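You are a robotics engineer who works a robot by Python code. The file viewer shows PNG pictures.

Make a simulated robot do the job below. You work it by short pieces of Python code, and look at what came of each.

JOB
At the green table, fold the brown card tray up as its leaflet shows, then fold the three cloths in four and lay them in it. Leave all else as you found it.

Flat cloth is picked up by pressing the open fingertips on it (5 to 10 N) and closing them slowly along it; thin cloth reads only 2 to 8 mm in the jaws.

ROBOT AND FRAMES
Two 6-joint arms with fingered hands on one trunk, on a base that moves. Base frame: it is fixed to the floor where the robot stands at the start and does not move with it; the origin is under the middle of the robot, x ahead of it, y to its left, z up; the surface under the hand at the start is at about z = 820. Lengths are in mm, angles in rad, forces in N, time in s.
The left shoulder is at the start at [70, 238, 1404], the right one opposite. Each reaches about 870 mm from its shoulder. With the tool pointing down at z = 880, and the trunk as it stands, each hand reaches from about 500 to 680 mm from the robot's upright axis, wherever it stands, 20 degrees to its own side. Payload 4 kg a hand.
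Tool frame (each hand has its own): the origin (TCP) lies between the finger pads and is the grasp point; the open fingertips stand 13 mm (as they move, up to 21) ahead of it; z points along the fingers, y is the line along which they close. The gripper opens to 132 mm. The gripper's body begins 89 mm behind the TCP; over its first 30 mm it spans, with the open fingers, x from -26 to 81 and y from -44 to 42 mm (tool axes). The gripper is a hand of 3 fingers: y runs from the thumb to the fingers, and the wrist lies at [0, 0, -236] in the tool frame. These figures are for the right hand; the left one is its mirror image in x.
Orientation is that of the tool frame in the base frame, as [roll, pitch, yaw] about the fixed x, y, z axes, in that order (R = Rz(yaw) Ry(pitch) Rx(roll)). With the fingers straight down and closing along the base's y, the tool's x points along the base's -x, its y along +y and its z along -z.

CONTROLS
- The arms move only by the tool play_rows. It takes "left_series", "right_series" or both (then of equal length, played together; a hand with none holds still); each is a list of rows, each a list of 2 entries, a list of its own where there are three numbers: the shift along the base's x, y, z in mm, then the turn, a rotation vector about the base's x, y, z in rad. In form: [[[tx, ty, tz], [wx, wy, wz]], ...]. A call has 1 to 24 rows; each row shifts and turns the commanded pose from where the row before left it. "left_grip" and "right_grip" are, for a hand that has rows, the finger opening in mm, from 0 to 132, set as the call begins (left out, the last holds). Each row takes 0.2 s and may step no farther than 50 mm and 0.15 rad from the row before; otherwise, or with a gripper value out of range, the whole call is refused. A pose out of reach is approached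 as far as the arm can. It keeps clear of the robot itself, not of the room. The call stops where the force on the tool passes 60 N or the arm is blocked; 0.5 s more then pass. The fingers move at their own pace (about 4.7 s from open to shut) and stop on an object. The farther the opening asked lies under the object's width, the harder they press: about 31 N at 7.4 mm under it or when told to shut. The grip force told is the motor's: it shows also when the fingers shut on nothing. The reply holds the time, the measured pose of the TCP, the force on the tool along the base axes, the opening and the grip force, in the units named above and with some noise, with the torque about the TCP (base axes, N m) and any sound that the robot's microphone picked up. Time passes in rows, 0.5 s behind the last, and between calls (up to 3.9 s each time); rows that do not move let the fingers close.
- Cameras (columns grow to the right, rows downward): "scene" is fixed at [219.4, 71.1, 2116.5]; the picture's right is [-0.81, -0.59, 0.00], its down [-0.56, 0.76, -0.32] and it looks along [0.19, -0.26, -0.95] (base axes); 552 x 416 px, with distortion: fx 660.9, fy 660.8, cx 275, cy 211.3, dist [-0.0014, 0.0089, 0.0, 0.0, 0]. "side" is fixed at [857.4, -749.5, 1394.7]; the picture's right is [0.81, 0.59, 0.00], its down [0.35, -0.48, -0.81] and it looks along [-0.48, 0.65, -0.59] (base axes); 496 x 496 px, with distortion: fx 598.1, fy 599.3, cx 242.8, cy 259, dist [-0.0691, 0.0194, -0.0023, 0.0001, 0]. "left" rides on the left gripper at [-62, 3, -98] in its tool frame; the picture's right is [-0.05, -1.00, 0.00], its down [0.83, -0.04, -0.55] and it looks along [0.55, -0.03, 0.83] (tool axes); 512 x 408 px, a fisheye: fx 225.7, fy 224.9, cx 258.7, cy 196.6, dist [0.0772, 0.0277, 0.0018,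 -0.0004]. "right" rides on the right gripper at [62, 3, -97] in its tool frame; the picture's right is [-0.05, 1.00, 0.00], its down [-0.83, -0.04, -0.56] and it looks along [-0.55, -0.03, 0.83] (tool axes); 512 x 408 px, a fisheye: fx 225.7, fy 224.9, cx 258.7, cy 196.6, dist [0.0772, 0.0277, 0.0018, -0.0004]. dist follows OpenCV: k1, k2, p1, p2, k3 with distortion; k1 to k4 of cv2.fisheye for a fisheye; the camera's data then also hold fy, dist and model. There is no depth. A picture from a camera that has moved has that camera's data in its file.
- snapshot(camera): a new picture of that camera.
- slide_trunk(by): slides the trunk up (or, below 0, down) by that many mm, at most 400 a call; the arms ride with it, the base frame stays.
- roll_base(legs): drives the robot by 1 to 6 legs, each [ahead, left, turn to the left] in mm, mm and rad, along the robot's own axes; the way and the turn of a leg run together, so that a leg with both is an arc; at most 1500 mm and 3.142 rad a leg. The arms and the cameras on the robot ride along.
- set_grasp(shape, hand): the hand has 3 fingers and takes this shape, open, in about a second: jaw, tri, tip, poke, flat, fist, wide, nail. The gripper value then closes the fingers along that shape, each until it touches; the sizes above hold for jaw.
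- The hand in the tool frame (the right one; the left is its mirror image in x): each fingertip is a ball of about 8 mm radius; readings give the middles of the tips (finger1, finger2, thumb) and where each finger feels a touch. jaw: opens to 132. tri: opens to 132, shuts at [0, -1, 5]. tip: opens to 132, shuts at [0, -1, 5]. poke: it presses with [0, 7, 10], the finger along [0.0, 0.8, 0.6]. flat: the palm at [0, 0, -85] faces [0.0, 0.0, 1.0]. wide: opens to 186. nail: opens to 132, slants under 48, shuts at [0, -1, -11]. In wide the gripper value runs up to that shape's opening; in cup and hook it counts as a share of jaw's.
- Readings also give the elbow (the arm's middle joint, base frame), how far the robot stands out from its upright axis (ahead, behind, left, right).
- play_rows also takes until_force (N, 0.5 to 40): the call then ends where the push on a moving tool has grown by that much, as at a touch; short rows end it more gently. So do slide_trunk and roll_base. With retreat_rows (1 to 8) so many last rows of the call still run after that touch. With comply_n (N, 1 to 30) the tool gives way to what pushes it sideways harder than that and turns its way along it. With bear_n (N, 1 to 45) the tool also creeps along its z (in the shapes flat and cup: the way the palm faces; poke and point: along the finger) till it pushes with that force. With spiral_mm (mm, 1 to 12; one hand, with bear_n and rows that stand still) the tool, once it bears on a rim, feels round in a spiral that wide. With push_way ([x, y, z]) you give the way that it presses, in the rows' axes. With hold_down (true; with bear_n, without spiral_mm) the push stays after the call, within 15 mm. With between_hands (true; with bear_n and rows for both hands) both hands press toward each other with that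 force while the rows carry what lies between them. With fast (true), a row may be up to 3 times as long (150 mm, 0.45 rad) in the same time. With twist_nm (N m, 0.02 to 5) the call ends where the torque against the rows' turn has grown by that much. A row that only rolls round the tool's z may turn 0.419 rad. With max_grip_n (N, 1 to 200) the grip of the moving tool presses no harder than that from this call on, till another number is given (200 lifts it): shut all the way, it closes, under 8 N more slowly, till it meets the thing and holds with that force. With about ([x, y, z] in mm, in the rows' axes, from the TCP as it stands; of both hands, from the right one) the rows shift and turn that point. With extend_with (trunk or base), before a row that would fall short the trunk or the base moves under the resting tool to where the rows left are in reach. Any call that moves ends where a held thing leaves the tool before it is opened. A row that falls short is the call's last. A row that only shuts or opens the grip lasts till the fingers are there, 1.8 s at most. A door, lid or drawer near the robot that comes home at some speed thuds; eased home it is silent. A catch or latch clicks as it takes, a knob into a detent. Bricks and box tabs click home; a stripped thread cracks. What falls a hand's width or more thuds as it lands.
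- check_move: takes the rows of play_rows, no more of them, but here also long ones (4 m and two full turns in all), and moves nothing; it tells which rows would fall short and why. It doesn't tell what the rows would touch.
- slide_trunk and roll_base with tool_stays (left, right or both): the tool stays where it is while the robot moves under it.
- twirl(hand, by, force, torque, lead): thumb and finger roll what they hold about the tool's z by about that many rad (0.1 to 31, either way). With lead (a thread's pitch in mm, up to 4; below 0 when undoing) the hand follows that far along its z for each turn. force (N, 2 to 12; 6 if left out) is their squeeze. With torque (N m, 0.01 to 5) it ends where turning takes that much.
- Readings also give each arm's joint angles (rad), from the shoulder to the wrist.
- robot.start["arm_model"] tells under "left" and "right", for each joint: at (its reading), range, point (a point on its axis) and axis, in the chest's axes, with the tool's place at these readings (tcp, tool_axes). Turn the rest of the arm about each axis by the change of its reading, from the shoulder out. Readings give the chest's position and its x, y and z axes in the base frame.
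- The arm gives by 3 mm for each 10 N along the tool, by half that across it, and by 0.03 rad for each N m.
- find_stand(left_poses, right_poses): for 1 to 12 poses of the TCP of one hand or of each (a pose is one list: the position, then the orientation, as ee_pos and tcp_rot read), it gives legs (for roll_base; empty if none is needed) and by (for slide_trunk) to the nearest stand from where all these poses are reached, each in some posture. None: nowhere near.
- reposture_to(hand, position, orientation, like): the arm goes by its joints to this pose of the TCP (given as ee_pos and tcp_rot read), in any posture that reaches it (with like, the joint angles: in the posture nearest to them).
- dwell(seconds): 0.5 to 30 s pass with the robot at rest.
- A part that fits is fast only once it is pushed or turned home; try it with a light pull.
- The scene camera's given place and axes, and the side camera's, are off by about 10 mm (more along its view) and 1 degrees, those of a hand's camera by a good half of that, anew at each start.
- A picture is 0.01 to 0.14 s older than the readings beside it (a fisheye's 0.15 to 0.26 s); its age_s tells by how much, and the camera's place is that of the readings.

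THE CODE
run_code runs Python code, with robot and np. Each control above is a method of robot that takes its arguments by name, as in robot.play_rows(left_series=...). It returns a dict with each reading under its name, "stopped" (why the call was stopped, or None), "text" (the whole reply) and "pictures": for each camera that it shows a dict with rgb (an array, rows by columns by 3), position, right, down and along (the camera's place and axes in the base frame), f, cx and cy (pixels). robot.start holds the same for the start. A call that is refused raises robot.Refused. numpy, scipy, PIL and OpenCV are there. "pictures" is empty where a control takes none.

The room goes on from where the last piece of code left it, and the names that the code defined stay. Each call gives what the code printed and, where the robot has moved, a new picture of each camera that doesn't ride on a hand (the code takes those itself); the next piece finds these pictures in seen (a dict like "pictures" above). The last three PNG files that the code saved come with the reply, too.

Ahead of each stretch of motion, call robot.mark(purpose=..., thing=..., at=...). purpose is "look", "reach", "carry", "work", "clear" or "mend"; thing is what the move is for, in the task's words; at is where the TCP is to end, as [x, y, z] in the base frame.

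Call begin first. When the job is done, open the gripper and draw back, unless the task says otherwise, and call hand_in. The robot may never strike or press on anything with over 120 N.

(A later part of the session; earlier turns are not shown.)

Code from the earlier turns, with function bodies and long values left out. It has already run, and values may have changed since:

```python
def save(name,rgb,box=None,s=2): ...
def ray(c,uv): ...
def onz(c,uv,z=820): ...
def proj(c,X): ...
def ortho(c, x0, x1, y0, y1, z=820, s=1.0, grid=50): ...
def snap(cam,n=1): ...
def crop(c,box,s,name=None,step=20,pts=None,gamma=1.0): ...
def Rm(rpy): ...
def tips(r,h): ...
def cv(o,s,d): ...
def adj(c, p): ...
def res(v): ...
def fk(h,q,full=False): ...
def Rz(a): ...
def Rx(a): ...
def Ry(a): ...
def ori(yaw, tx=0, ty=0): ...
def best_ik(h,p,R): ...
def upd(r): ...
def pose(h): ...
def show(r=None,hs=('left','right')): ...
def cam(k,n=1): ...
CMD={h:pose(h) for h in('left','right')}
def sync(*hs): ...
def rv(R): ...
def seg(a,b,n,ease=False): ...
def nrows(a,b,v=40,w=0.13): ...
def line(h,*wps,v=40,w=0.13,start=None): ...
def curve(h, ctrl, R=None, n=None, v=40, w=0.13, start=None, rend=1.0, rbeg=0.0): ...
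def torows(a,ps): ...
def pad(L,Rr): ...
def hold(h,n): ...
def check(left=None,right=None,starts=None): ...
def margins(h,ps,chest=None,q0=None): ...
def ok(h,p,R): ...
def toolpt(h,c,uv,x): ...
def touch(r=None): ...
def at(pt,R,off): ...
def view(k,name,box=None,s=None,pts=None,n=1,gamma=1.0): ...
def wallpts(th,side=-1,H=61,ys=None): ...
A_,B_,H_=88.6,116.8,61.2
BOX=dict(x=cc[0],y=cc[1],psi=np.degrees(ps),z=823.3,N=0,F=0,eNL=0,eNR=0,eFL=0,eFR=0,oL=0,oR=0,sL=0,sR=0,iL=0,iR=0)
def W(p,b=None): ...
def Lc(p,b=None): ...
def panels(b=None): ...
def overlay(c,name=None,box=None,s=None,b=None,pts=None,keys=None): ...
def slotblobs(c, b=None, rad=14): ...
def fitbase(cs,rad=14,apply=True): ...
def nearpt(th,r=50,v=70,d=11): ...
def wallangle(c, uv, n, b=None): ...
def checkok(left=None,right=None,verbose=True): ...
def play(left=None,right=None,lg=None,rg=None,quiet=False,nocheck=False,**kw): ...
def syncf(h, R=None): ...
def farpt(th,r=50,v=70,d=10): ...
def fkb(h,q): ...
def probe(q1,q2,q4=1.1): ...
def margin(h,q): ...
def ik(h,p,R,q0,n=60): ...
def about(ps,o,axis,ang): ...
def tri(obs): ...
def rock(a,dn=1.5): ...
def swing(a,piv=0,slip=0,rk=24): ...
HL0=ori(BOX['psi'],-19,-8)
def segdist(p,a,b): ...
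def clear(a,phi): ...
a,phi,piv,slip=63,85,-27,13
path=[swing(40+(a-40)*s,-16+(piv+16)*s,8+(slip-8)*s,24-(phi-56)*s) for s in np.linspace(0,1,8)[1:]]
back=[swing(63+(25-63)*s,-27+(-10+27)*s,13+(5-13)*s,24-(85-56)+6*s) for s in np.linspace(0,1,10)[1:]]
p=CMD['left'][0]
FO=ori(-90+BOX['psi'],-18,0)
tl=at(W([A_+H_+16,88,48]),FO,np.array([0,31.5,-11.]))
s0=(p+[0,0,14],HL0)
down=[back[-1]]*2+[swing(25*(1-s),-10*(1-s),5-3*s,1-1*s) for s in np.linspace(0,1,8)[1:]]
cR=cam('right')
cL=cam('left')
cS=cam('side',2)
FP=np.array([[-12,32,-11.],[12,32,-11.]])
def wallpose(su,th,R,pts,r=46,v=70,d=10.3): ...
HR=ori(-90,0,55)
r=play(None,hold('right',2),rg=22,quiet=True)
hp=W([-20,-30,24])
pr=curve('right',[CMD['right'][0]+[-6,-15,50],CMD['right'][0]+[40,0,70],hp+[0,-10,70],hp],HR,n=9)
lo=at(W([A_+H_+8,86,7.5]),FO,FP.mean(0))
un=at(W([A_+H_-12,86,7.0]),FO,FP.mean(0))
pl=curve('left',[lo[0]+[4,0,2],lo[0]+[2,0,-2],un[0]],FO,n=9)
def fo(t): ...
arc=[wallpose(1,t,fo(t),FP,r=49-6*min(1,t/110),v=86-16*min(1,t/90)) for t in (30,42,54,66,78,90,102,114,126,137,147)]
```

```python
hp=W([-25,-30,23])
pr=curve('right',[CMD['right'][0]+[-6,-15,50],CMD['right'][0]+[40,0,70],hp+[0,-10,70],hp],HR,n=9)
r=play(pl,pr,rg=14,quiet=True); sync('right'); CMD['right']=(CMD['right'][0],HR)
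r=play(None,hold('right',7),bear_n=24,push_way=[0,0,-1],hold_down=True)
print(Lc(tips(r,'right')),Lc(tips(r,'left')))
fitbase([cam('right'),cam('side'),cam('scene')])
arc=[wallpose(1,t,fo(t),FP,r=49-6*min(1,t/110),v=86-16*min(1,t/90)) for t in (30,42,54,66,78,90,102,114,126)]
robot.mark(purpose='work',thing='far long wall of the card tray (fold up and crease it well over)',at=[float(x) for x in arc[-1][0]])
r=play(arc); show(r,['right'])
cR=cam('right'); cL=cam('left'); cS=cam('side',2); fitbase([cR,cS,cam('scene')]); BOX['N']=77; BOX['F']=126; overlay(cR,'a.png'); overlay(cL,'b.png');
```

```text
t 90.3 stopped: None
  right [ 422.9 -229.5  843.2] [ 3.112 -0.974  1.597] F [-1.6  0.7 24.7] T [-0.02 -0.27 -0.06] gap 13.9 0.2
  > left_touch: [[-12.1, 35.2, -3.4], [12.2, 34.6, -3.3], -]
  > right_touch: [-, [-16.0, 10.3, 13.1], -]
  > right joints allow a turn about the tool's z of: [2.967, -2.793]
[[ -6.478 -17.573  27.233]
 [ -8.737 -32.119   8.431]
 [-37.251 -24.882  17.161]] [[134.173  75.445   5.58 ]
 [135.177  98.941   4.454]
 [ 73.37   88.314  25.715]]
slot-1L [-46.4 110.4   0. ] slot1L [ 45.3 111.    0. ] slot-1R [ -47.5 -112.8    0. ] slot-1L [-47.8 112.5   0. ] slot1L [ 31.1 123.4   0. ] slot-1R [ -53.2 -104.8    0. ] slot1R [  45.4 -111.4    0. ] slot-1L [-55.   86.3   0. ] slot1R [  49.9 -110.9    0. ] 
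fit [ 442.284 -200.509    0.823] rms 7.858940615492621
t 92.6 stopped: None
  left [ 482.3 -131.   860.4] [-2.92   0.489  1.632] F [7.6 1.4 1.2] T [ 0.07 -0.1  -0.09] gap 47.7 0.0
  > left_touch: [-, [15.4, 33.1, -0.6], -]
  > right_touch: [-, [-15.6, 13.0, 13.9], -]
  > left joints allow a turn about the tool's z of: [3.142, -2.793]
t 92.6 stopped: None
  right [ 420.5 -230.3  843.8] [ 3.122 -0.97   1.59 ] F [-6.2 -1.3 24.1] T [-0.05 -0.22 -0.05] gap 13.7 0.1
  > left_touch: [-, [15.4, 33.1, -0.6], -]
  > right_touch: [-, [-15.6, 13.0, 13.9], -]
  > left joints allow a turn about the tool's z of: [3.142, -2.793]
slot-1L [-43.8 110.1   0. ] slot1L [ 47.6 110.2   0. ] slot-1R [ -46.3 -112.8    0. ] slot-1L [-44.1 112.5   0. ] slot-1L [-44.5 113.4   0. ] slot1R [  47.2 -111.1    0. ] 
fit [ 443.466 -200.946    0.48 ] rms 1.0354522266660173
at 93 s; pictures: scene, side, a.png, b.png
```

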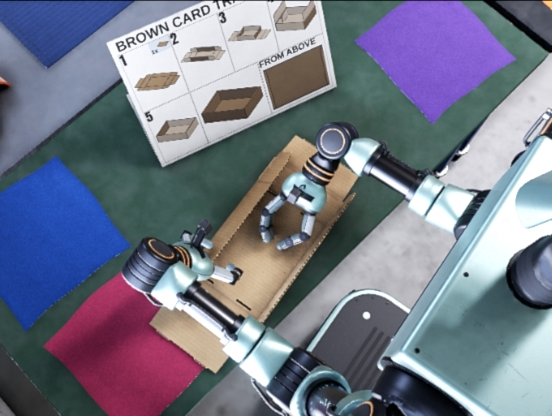

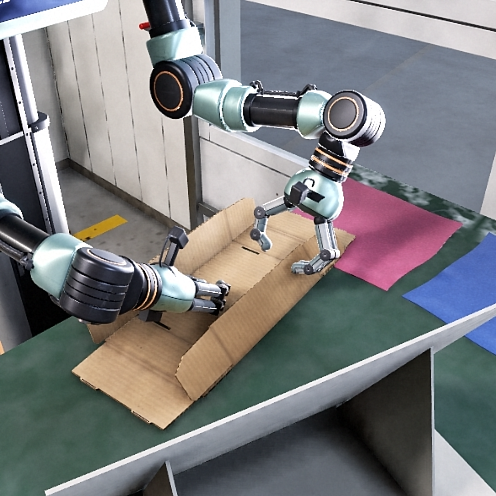

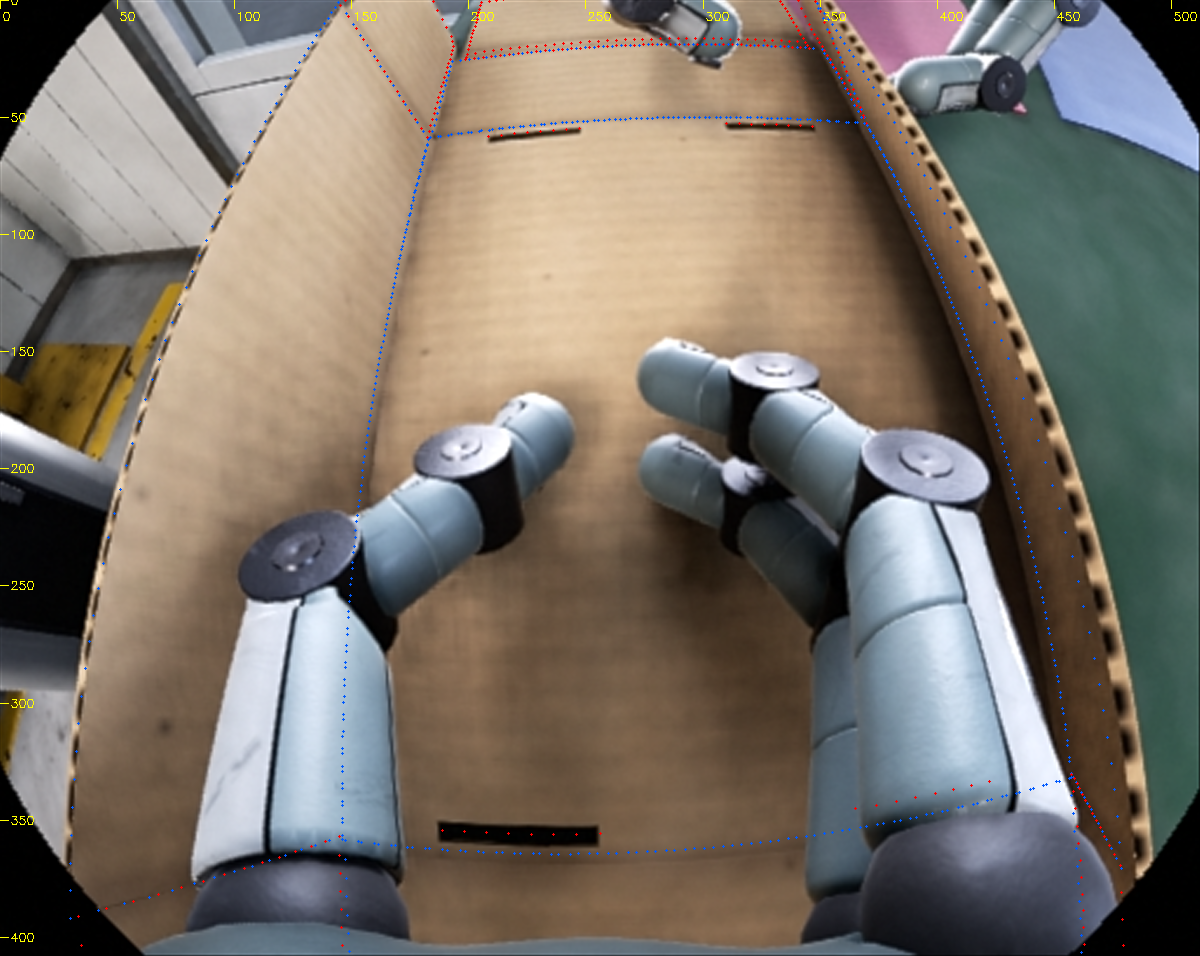

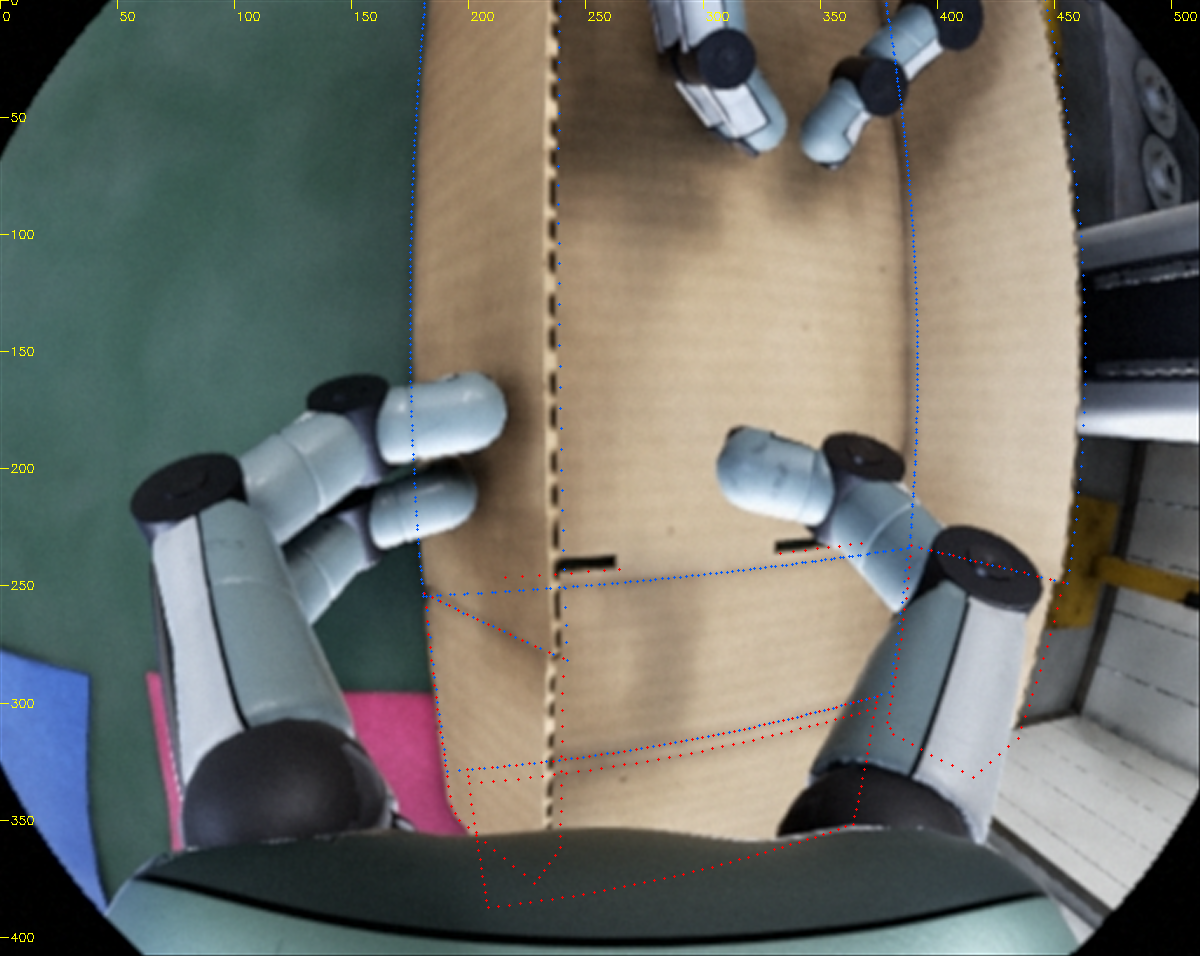

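```python
arc=[wallpose(1,t,fo(t),FP,r=rr,v=70) for t,rr in ((134,44),(141,45),(147,46),(152,46),(152,46))]
r=play(arc,until_force=9); show(r,['right']); print(r['left_fingertips'])
cR=cam('right'); cL=cam('left'); cS=cam('side',2); fitbase([cR,cS,cam('scene')],rad=8); BOX['F']=145; overlay(cR,'a.png'); overlay(cL,'b.png');
```

```text
t 94.9 stopped: stopped in row 5 (left hand): the force on the tool changed by as much as was asked; the commanded pose now lies on the row's line, as far along as the tool got
  left [ 472.8 -131.6  862.2] [-2.95   0.497  1.618] F [5.9 0.7 2.3] T [ 0.05 -0.12 -0.08] gap 49.0 0.0
  > left_touch: [-, [15.9, 28.7, -2.9], -]
  > right_touch: [-, [-16.5, 14.1, 13.7], -]
  > left joints allow a turn about the tool's z of: [3.142, -2.793]
  > stopped in row 5 (left hand): the force on the tool changed by as much as was asked; the commanded pose now lies on the row's line, as far along as the tool got
t 94.9 stopped: stopped in row 5 (left hand): the force on the tool changed by as much as was asked; the commanded pose now lies on the row's line, as far along as the tool got
  right [ 419.8 -230.5  844. ] [ 3.122 -0.97   1.59 ] F [-7.4 -1.6 23.9] T [-0.04 -0.2  -0.06] gap 13.9 0.0
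  > left_touch: [-, [15.9, 28.7, -2.9], -]
  > right_touch: [-, [-16.5, 14.1, 13.7], -]
  > left joints allow a turn about the tool's z of: [3.142, -2.793]
  > stopped in row 5 (left hand): the force on the tool changed by as much as was asked; the commanded pose now lies on the row's line, as far along as the tool got
[[-11.2, 32.3, -11.0], [12.2, 30.9, -10.2], [0.6, -32.6, -12.4]]
slot-1L [-45.6 110.4   0. ] slot1L [ 46.4 111.2   0. ] slot-1R [ -46.7 -112.4    0. ] slot-1L [-47.1 112.7   0. ] slot-1L [-45.3 113.5   0. ] 
fit [ 443.234 -201.292    0.211] rms 0.8752248081573232
at 95 s; pictures: scene, side, a.png, b.png
```

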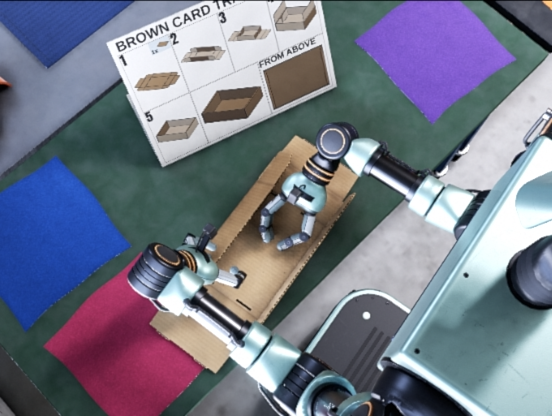

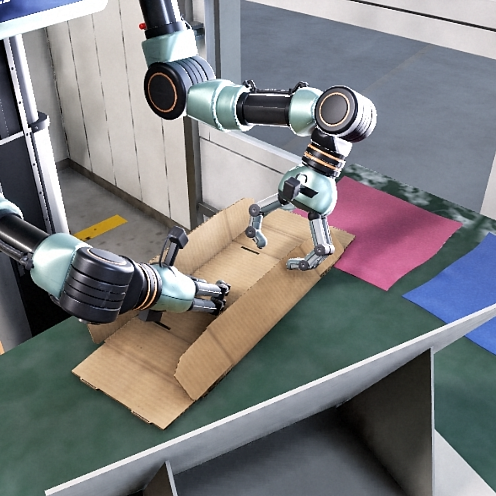

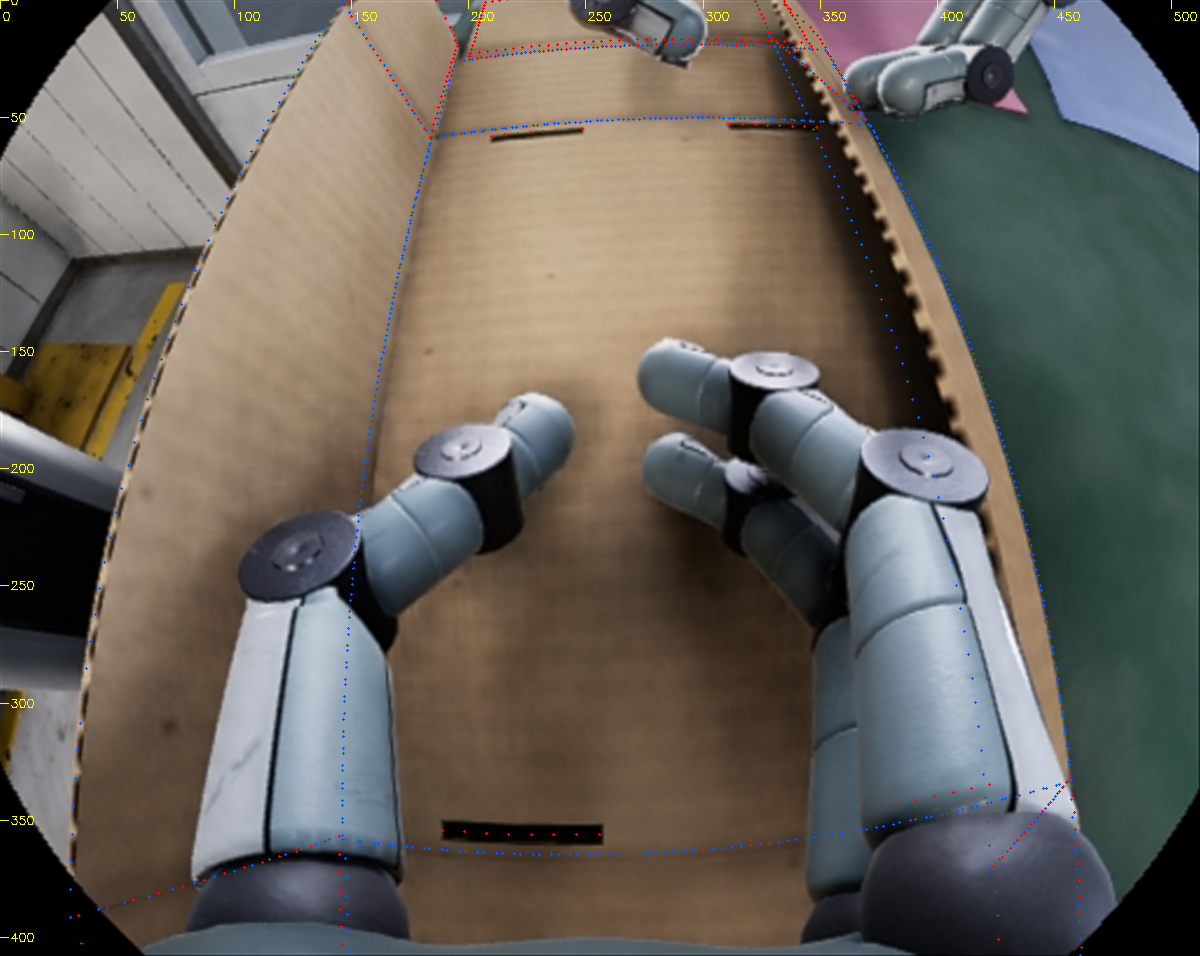

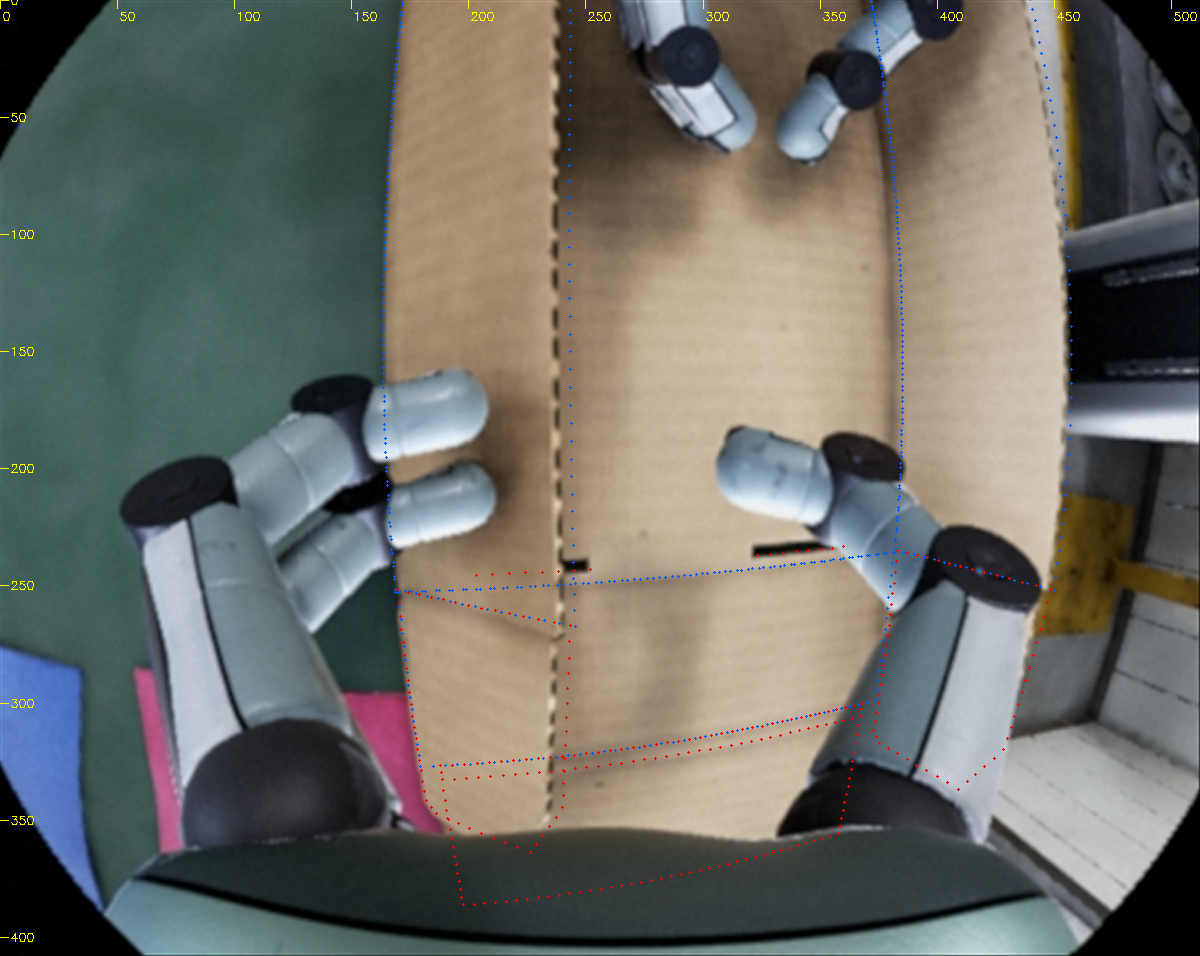

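```python
def handpts(h,shape,g):
    # spheres (x,y,z,r,name) in the tool frame
    if shape=='nail' and g<=48: sl=np.interp(g,[8,40,48],[68,55,52]); zt=-11
    elif shape=='nail': sl=np.interp(g,[48,132],[52,0]); zt=np.interp(g,[48,132],[-11,5])
    else: sl=np.interp(g,[0,34,80,132],[38,30,15,0]); zt=5
    out=[]; sx=1 if h=='right' else -1
    for nm,x,s in(('f1',12*sx,1),('f2',-12*sx,1),('th',0,-1)):
        T=np.array([g/2+8,zt]); D=T+24*np.array([np.sin(np.radians(sl)),-np.cos(np.radians(sl))]); B=np.array([31,-88.])
        d=np.linalg.norm(D-B); d=min(d,74.9); a=(45**2-30**2+d*d)/(2*d); e=(D-B)/np.linalg.norm(D-B); M=B+a*e+np.sqrt(max(0,45**2-a*a))*np.array([e[1],-e[0]])
        for P0,P1,r0,r1,n,tag in((T,D,8,9.5,4,'d'),(D,M,10.5,10.5,4,'m'),(M,B,11.5,12,5,'p')):
            for i in range(n):
                p=P0+(P1-P0)*i/n; out.append((x,s*p[0],p[1],r0+(r1-r0)*i/n,nm+tag+str(i)))
    for y in(-20,0,20):
        for z in(-110,-130): out.append((0,y,z,28,'palm'))
    for z in(-160,-190): out.append((0,0,z,36,'wr'))
    out.append((0,0,-236,58,'wrist')); out.append((66*sx,3,-103,19,'cam')); out.append((42*sx,3,-112,10,'camarm'))
    for z in(-112,-132): out.append((-36*sx,0,z,14,'box'))
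    return np.array([o[:3] for o in out],float),np.array([o[3] for o in out]),[o[4] for o in out]
def polydist(X,poly):
    n=np.cross(poly[1]-poly[0],poly[-1]-poly[0]); n/=np.linalg.norm(n)
    dn=(X-poly[0])@n; Q=X-dn[:,None]*n; ins=np.ones(len(X),bool); de=np.full(len(X),1e9); c=poly.mean(0)
    for i in range(len(poly)):
        a,b=poly[i],poly[(i+1)%len(poly)]; m=np.cross(n,b-a); m*=np.sign(m@(c-a))
        ins&=(Q-a)@m>=0
        t=np.clip((X-a)@(b-a)/((b-a)@(b-a)),0,1); de=np.minimum(de,np.linalg.norm(X-a-t[:,None]*(b-a),axis=1))
    return np.where(ins,np.abs(dn),de)
def clearance(h,ps,shape,g,b=None,top=3,skip=()):
    Pn,Rr,nm=handpts(h,shape,g); X=ps[0]+Pn@ps[1].T; res=[]
    for k,v in panels(b).items():
        if k.startswith('slot') or k in skip: continue
        d=polydist(X,v)-Rr-1.5; i=d.argmin(); res.append((round(float(d[i]),1),k,nm[i]))
    d=X[:,2]-Rr-820; i=d.argmin(); res.append((round(float(d[i]),1),'table',nm[i]))
    return sorted(res)[:top]
def handgap(pl_,sl,gl,pr_,sr,gr):
    a,ra,na=handpts('left',sl,gl); b,rb,nb=handpts('right',sr,gr)
    D=np.linalg.norm((pl_[0]+a@pl_[1].T)[:,None]-(pr_[0]+b@pr_[1].T)[None],axis=2)-ra[:,None]-rb[None]
    i,j=np.unravel_index(D.argmin(),D.shape); return round(float(D[i,j]),1),na[i],nb[j]
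def earpose(su,sv,e,R,pts,r=54,z=34,wall=None,d=10.3):
    n='N' if su<0 else 'F'; t=np.radians(wall or BOX[n]); e=np.radians(e); Rb=Rz(np.radians(BOX['psi']))
    dw=np.array([su*np.cos(t),0,np.sin(t)]); nn=np.array([-su*np.sin(t),0,np.cos(t)]); evv=np.array([0,sv,0.])
    de=evv*np.cos(e)+nn*np.sin(e); no=evv*np.sin(e)-nn*np.cos(e)
    p=np.array([su*A_,sv*(B_-1.5),-1.5])+de*r+no*d; p=p+dw*(z-p[2])/dw[2]
    off=pts@R.T; lead=off[np.argmin(off@(Rb@no)+1e-3*(off@(Rb@de)))]
    w=np.exp(-(off@(Rb@no)-(off@(Rb@no)).min())/2.5); m=(off*w[:,None]).sum(0)/w.sum(); m=m+(Rb@no)*((lead-m)@(Rb@no))
    return (W(p)-m,R)
BOX['F']=80; BOX['N']=78
EO=ori(BOX['psi'],0,-37)
syncf('left',fo(140))
rel=[wallpose(1,t,fo(140),FP,r=rr,v=72) for t,rr in ((122,45),(103,46),(85,47))]
e0=earpose(1,1,-12,EO,FP)
tr=curve('left',[rel[-1][0]+[18,5,35],e0[0]+[8,0,45],e0[0]],EO,n=12,start=rel[-1],rbeg=0.1,rend=0.95)
for q in tr: print(Lc(q[0]).round(),clearance('left',q,'nail',48,top=2))
sF=[earpose(1,1,e,EO,FP) for e in range(5,141,15)]
for e,q in zip(range(5,141,15),sF): print(e,Lc(q[0]).round(),clearance('left',q,'nail',48,dict(BOX,eFL=e)),handgap(q,'nail',48,pose('right'),'jaw',14))
print(margins('left',rel+tr+sF)[0])
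```

```text
[75. 71. 50.] [(0.2, 'F', 'f1d0'), (23.2, 'eFL', 'f2d0')]
[80. 75. 56.] [(3.9, 'F', 'f2d0'), (17.6, 'eFL', 'f2d0')]
[87. 80. 62.] [(6.4, 'F', 'f2d0'), (12.0, 'eFL', 'f2d0')]
[93. 86. 67.] [(8.7, 'F', 'f2d0'), (9.5, 'eFL', 'f2d0')]
[99. 92. 70.] [(11.4, 'eFL', 'f2d0'), (11.6, 'F', 'f2d0')]
[106. 100.  72.] [(13.7, 'eFL', 'f2d0'), (17.2, 'F', 'f2d0')]
[112. 107.  73.] [(15.4, 'eFL', 'f2d0'), (24.2, 'F', 'f2d0')]
[118. 115.  72.] [(16.4, 'eFL', 'f2d0'), (29.5, 'F', 'thd0')]
[124. 122.  69.] [(16.4, 'eFL', 'f2d0'), (29.6, 'F', 'thd0')]
[128. 129.  63.] [(15.5, 'eFL', 'f2d0'), (28.6, 'F', 'thd0')]
[129. 133.  54.] [(12.0, 'eFL', 'f2m0'), (26.4, 'F', 'thd0')]
[128. 134.  44.] [(8.8, 'eFL', 'f2m2'), (22.3, 'F', 'thd0')]
5 [112. 138.  44.] [(0.4, 'eFL', 'f2m1'), (8.8, 'F', 'thd0'), (26.3, 'oL', 'f2d2')] (169.9, 'thm0', 'f1m0')
20 [ 98. 137.  44.] [(0.9, 'eFL', 'f2d0'), (3.1, 'F', 'thd0'), (22.7, 'iL', 'f2m0')] (161.7, 'thm0', 'f1m0')
35 [ 84. 133.  44.] [(0.7, 'eFL', 'f2d0'), (10.0, 'F', 'thd0'), (22.4, 'iL', 'f2m0')] (151.6, 'thm0', 'f1m0')
50 [ 72. 126.  44.] [(0.6, 'eFL', 'f2d0'), (20.7, 'F', 'thd0'), (22.4, 'oL', 'f1m0')] (139.1, 'thd0', 'f1d0')
65 [ 61. 115.  44.] [(0.5, 'eFL', 'f2d0'), (22.4, 'oL', 'f1m0'), (23.4, 'sL', 'f1m0')] (125.5, 'thd0', 'f1d0')
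80 [ 51. 103.  44.] [(0.4, 'eFL', 'f2d0'), (22.4, 'oL', 'f1m0'), (27.2, 'table', 'f1m0')] (110.7, 'thd0', 'f1d0')
95 [35. 89. 44.] [(0.3, 'eFL', 'f1d0'), (22.4, 'oL', 'f1m0'), (24.8, 'base', 'f1d0')] (92.2, 'thd0', 'f1d0')
110 [29. 75. 45.] [(0.2, 'eFL', 'f1d0'), (22.4, 'oL', 'f1m0'), (24.0, 'base', 'f1d2')] (78.0, 'thd0', 'f1d0')
125 [32. 61. 45.] [(0.2, 'eFL', 'f1d0'), (22.4, 'base', 'f1m0'), (22.4, 'oL', 'f1m0')] (68.7, 'thd0', 'f1d1')
140 [40. 48. 45.] [(0.3, 'eFL', 'f1d0'), (22.4, 'base', 'f1m0'), (24.5, 'oL', 'f1m0')] (61.5, 'thd0', 'f1m0')
[0.08, 0.08, 0.1, 0.11, 0.13, 0.13, 0.14, 0.16, 0.18, 0.2, 0.23, 0.26, 0.3, 0.33, 0.32, 0.32, 0.32, 0.32, 0.3, 0.28, 0.25, 0.21, 0.16, 0.12, 0.09]
at 95 s; pictures: none, as the robot has not moved
```

```python
e0=earpose(1,1,-12,EO,FP,z=36)
tr=curve('left',[rel[-1][0]+[22,5,35],e0[0]+[8,0,45],e0[0]],EO,n=12,start=rel[-1],rbeg=0.1,rend=0.95)
robot.mark(purpose='reach',thing='far-left ear of the card tray',at=[float(x) for x in e0[0]])
r=play(rel+tr); sync('left'); CMD['left']=(CMD['left'][0],EO)
cR=cam('right'); cS=cam('side',2); fitbase([cR,cS,cam('scene')],rad=6); overlay(cR,'a.png')
sF=[earpose(1,1,e,EO,FP,z=36) for e in (5,20,35,50,65,80,95,110,122,122,122)]
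robot.mark(purpose='work',thing='far-left ear of the card tray (fold in)',at=[float(x) for x in sF[-1][0]])
r=play(sF); BOX['eFL']=120
cR=cam('right'); overlay(cR,'b.png'); cL=cam('left'); overlay(cL,'c.png');
```

```text
t 98.4 stopped: None
  left [570.  -67.1 867.9] [-2.508  0.003  3.14 ] F [ 0.1 -0.6 -0.1] T [ 0.04  0.01 -0.03] gap 48.9 0.1
  > right_touch: [-, [-15.3, 14.1, 15.3], -]
  > left joints allow a turn about the tool's z of: [4.538, -1.396]
slot-1L [-45.7 110.6   0. ] slot1L [ 46.  111.6   0. ] slot-1R [ -45.6 -112.2    0. ] slot-1L [-46.2 112.9   0. ] slot1L [ 45.8 113.6   0. ] slot1R [  46.5 -110.7    0. ] slot-1L [-46.  113.8   0. ] slot1L [ 46.6 114.1   0. ] slot1R [  49.4 -110.2    0. ] 
fit [ 443.863 -200.368    0.519] rms 1.003537993298559
t 101.5 stopped: None
  left [ 476.2 -136.3  868.5] [-2.511  0.004  3.14 ] F [-0.3  0.1  0. ] T [ 0.01  0.   -0.01] gap 48.9 0.1
  > left_touch: [[-15.9, 27.0, -3.5], -, -]
  > right_touch: [-, [-15.3, 14.1, 14.4], -]
  > left joints allow a turn about the tool's z of: [4.538, -1.222]
at 102 s; pictures: scene, side, a.png, b.png, c.png
```

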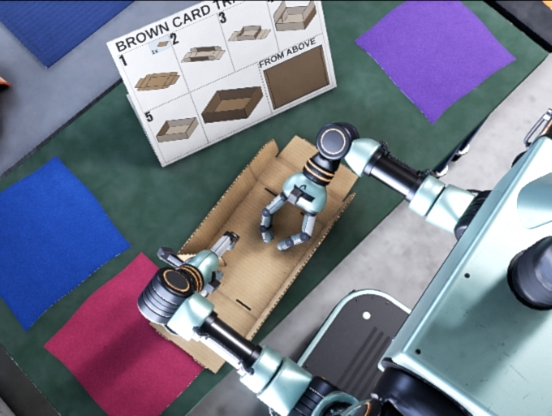

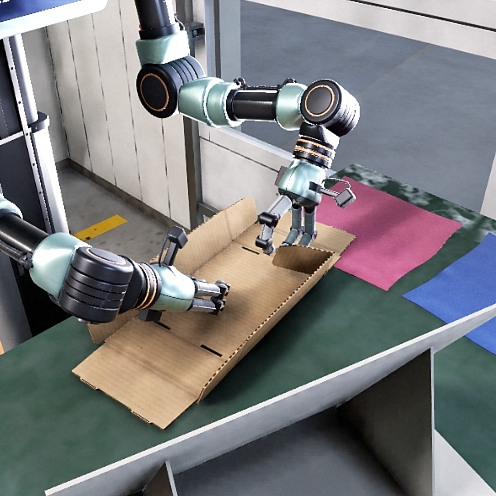

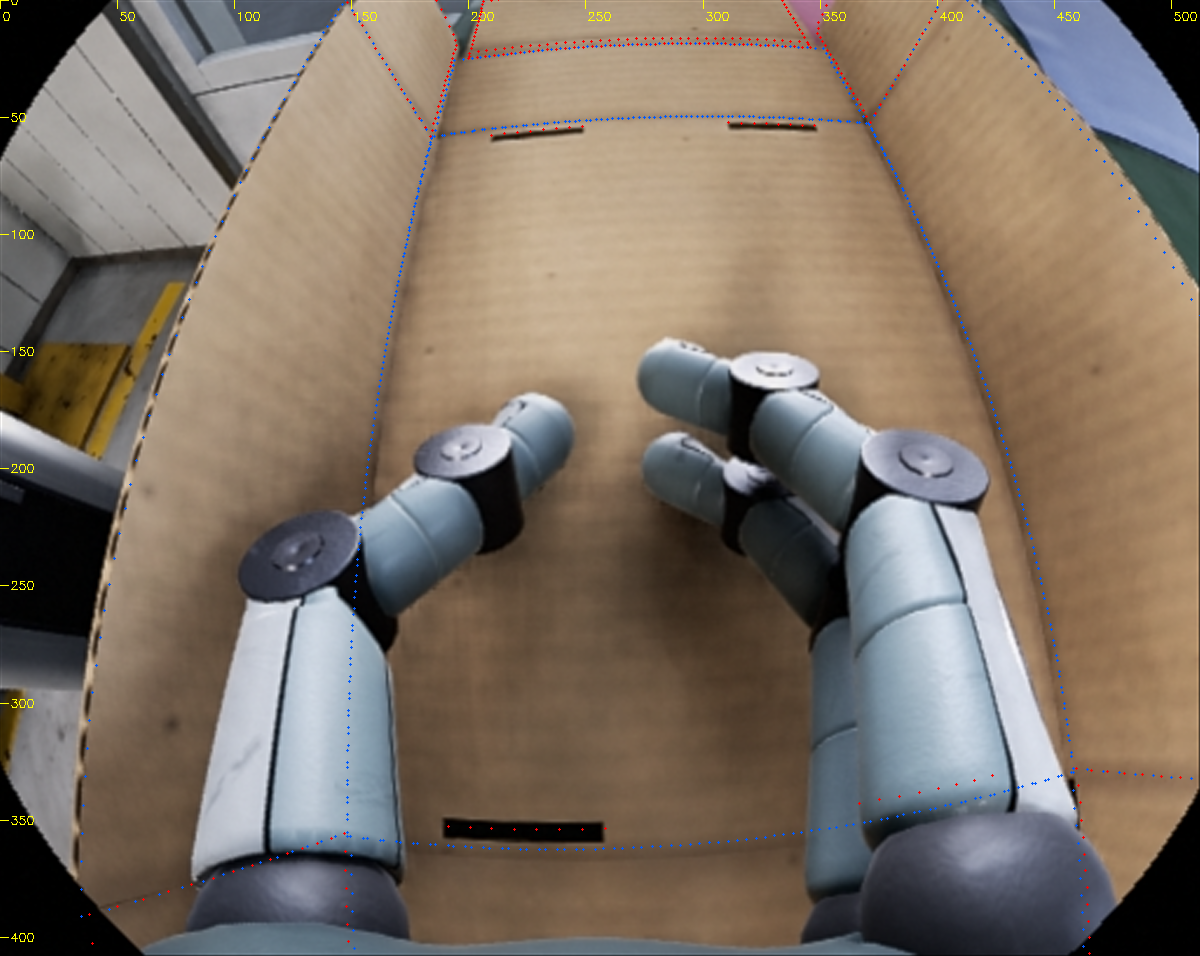

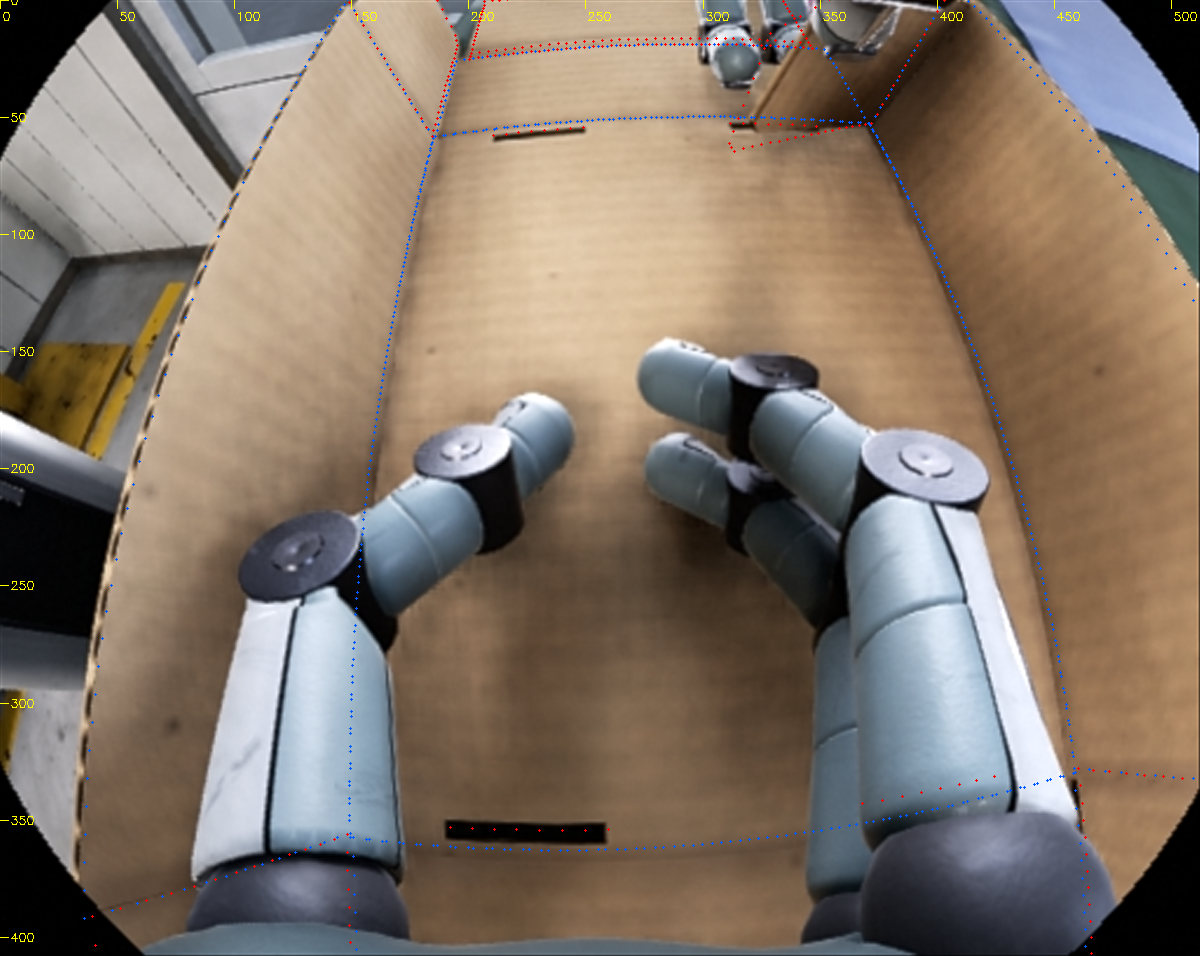

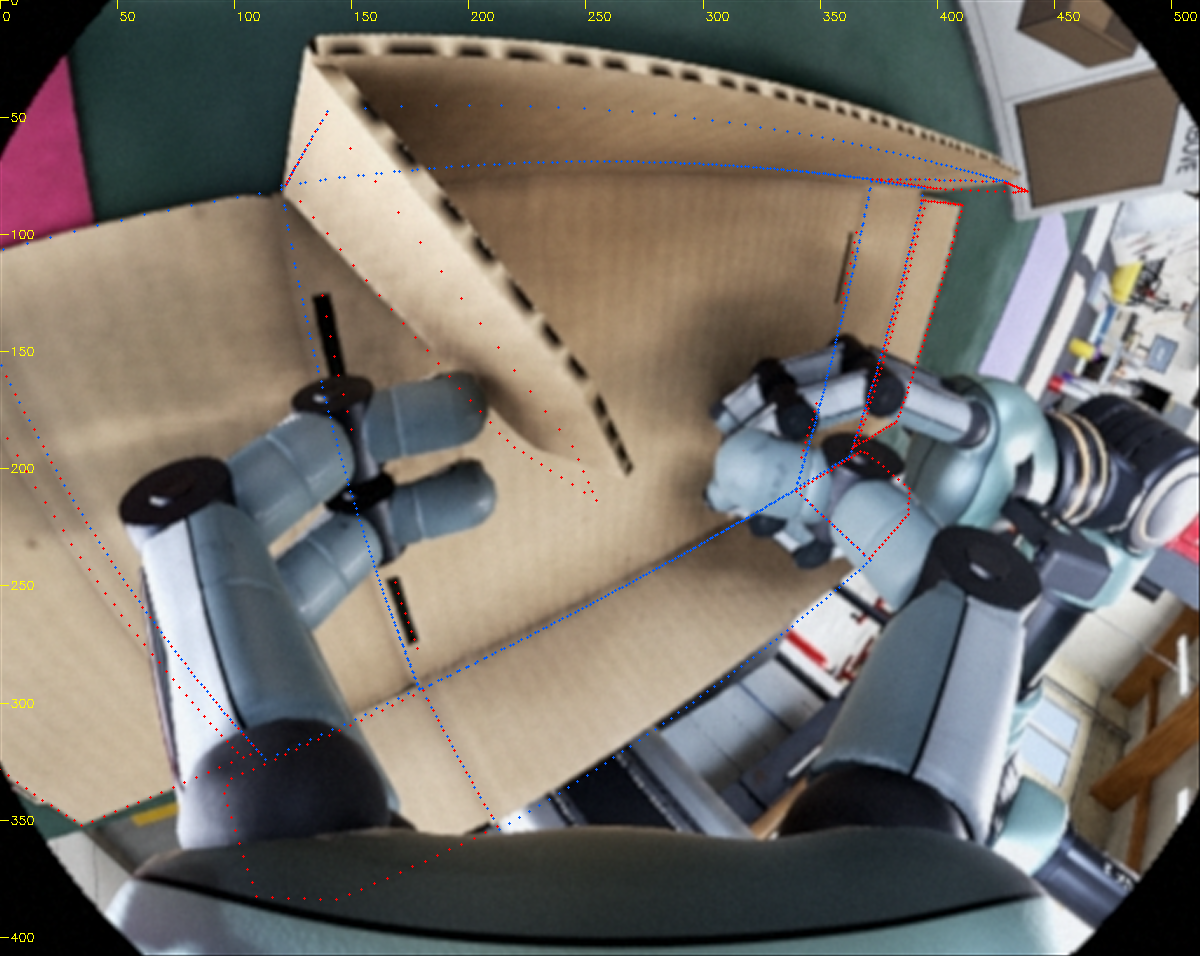

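```python
more=[earpose(1,1,e,EO,FP,z=36,wall=74) for e in (132,139,139)]
back=[earpose(1,1,e,EO,FP,z=36,wall=78) for e in (115,92)]
n0=earpose(-1,1,-12,EO,FP,z=36)
tr=curve('left',[back[-1][0]+[-30,40,30],(back[-1][0]+n0[0])/2+[0,30,85],n0[0]+[-10,5,95],n0[0]+[-6,0,40],n0[0]],EO,n=9,start=back[-1])
b=dict(BOX,eFL=80)
for q in tr: print(Lc(q[0]).round(),clearance('left',q,'nail',48,b,top=2))
es=(5,20,35,50,65,80,95,110,124,136,136)
sN=[earpose(-1,1,e,EO,FP,z=36,wall=78-5*max(0,(e-90)/46)) for e in es]
for e,q in zip(es,sN): print(e,Lc(q[0]).round(),clearance('left',q,'nail',48,dict(b,eNL=e)),handgap(q,'nail',48,pose('right'),'jaw',14))
print(margins('left',more+back+tr+sN)[0])
```

```text
[ 22. 108.  62.] [(1.6, 'eFL', 'f2d0'), (40.1, 'oL', 'f1m0')]
[  3. 120.  78.] [(15.0, 'eFL', 'f1d0'), (56.3, 'oL', 'f1m0')]
[-19. 128.  93.] [(36.0, 'eFL', 'f1d0'), (63.3, 'eNL', 'f2m0')]
[-44. 133. 105.] [(49.7, 'eNL', 'f2d2'), (60.5, 'eFL', 'f1d0')]
[-71. 136. 112.] [(40.9, 'eNL', 'f2d0'), (60.4, 'N', 'f2d0')]
[-98. 137. 113.] [(39.1, 'eNL', 'f2d0'), (59.5, 'N', 'f2d0')]
[-123.  136.  100.] [(26.4, 'eNL', 'f1d0'), (51.5, 'N', 'f1d0')]
[-132.  135.   74.] [(12.1, 'eNL', 'f1d1'), (43.0, 'N', 'thd0')]
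[-131.  134.   46.] [(8.5, 'eNL', 'f1m1'), (23.2, 'N', 'thd0')]
5 [-114.  138.   46.] [(0.1, 'eNL', 'f1m1'), (10.5, 'N', 'thd0'), (28.7, 'oL', 'f1d2')] (156.5, 'thd0', 'thd0')
20 [-100.  137.   46.] [(0.9, 'eNL', 'f1d0'), (5.5, 'N', 'thd0'), (24.9, 'iL', 'f1m0')] (150.3, 'thd0', 'thd0')
35 [-86. 133.  46.] [(0.8, 'eNL', 'f1d0'), (11.9, 'N', 'thd0'), (24.4, 'iL', 'f1m0')] (142.1, 'thd0', 'thd0')
50 [-73. 126.  46.] [(0.6, 'eNL', 'f1d0'), (22.2, 'N', 'thd0'), (24.4, 'sL', 'f1m0')] (132.2, 'thd0', 'thd0')
65 [-63. 116.  46.] [(0.5, 'eNL', 'f1d0'), (24.4, 'oL', 'f1m0'), (25.4, 'sL', 'f1m0')] (119.5, 'thd0', 'f1d0')
80 [-53. 103.  46.] [(0.4, 'eNL', 'f1d0'), (24.4, 'oL', 'f1m0'), (27.4, 'N', 'f2d0')] (105.3, 'thd0', 'f1d0')
95 [-37.  89.  46.] [(0.3, 'eNL', 'f2d0'), (24.4, 'oL', 'f1m0'), (25.8, 'eFL', 'f1d2')] (88.4, 'thd0', 'f1d0')
110 [-31.  75.  46.] [(-0.1, 'eNL', 'f2d0'), (18.4, 'eFL', 'f1m0'), (24.4, 'oL', 'f1m0')] (74.7, 'thd0', 'f1d0')
124 [-35.  61.  46.] [(-0.7, 'eNL', 'f2d0'), (23.4, 'eFL', 'f1m1'), (24.4, 'base', 'f1m0')] (65.2, 'thd0', 'f1d0')
136 [-41.  51.  46.] [(-1.5, 'eNL', 'f2d0'), (24.4, 'base', 'f1m0'), (25.5, 'oL', 'f1m0')] (60.2, 'thd0', 'f1d0')
136 [-41.  51.  46.] [(-1.5, 'eNL', 'f2d0'), (24.4, 'base', 'f1m0'), (25.5, 'oL', 'f1m0')] (60.2, 'thd0', 'f1d0')
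[0.11, 0.1, 0.1, 0.15, 0.22, 0.26, 0.24, 0.23, 0.24, 0.27, 0.31, 0.28, 0.32, 0.4, 0.44, 0.41, 0.38, 0.35, 0.33, 0.28, 0.22, 0.16, 0.11, 0.07, 0.07]
at 102 s; pictures: none, as the robot has not moved
```

```python
back=[earpose(1,1,e,EO,FP,z=zz,wall=78) for e,zz in ((115,36),(92,38),(70,44))]
tr=curve('left',[back[-1][0]+[-35,20,35],(back[-1][0]+n0[0])/2+[0,15,60],n0[0]+[-10,5,80],n0[0]+[-6,0,35],n0[0]],EO,n=8,start=back[-1])
print([clearance('left',q,'nail',48,b,top=1)[0][0] for q in tr])
r=play(more)
robot.mark(purpose='reach',thing='near-left ear of the card tray',at=[float(x) for x in n0[0]])
r=play(back+tr,quiet=True)
robot.mark(purpose='work',thing='near-left ear of the card tray (fold in)',at=[float(x) for x in sN[-1][0]])
r=play(sN); BOX['eFL']=80; BOX['eNL']=135
cR=cam('right'); overlay(cR,'b.png'); cL=cam('left'); overlay(cL,'c.png'); cS=cam('side',2); overlay(cS,'a.png',(50,160,410,440));
```

```text
[15.4, 25.4, 39.7, 44.8, 30.1, 23.5, 12.0, 8.5]
t 102.4 stopped: None
  left [ 488.4 -151.1  868.3] [-2.511  0.004  3.14 ] F [-0.3 -0.2  0.1] T [ 0.01  0.02 -0.02] gap 48.9 0.1
  > left_touch: [[-16.7, 27.2, -2.0], -, -]
  > right_touch: [-, [-16.7, 14.5, 13.6], -]
  > left joints allow a turn about the tool's z of: [4.538, -1.222]
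t 109.1 stopped: None
  left [ 404.4 -149.6  869.1] [-2.511  0.005  3.138] F [0.8 0.1 0. ] T [ 0.    0.04 -0.07] gap 48.9 0.1
  > left_touch: [-, [16.2, 27.8, -1.8], -]
  > right_touch: [-, [-16.8, 13.2, 14.0], -]
  > left joints allow a turn about the tool's z of: [4.538, -1.222]
at 109 s; pictures: scene, side, b.png, c.png, a.png
```

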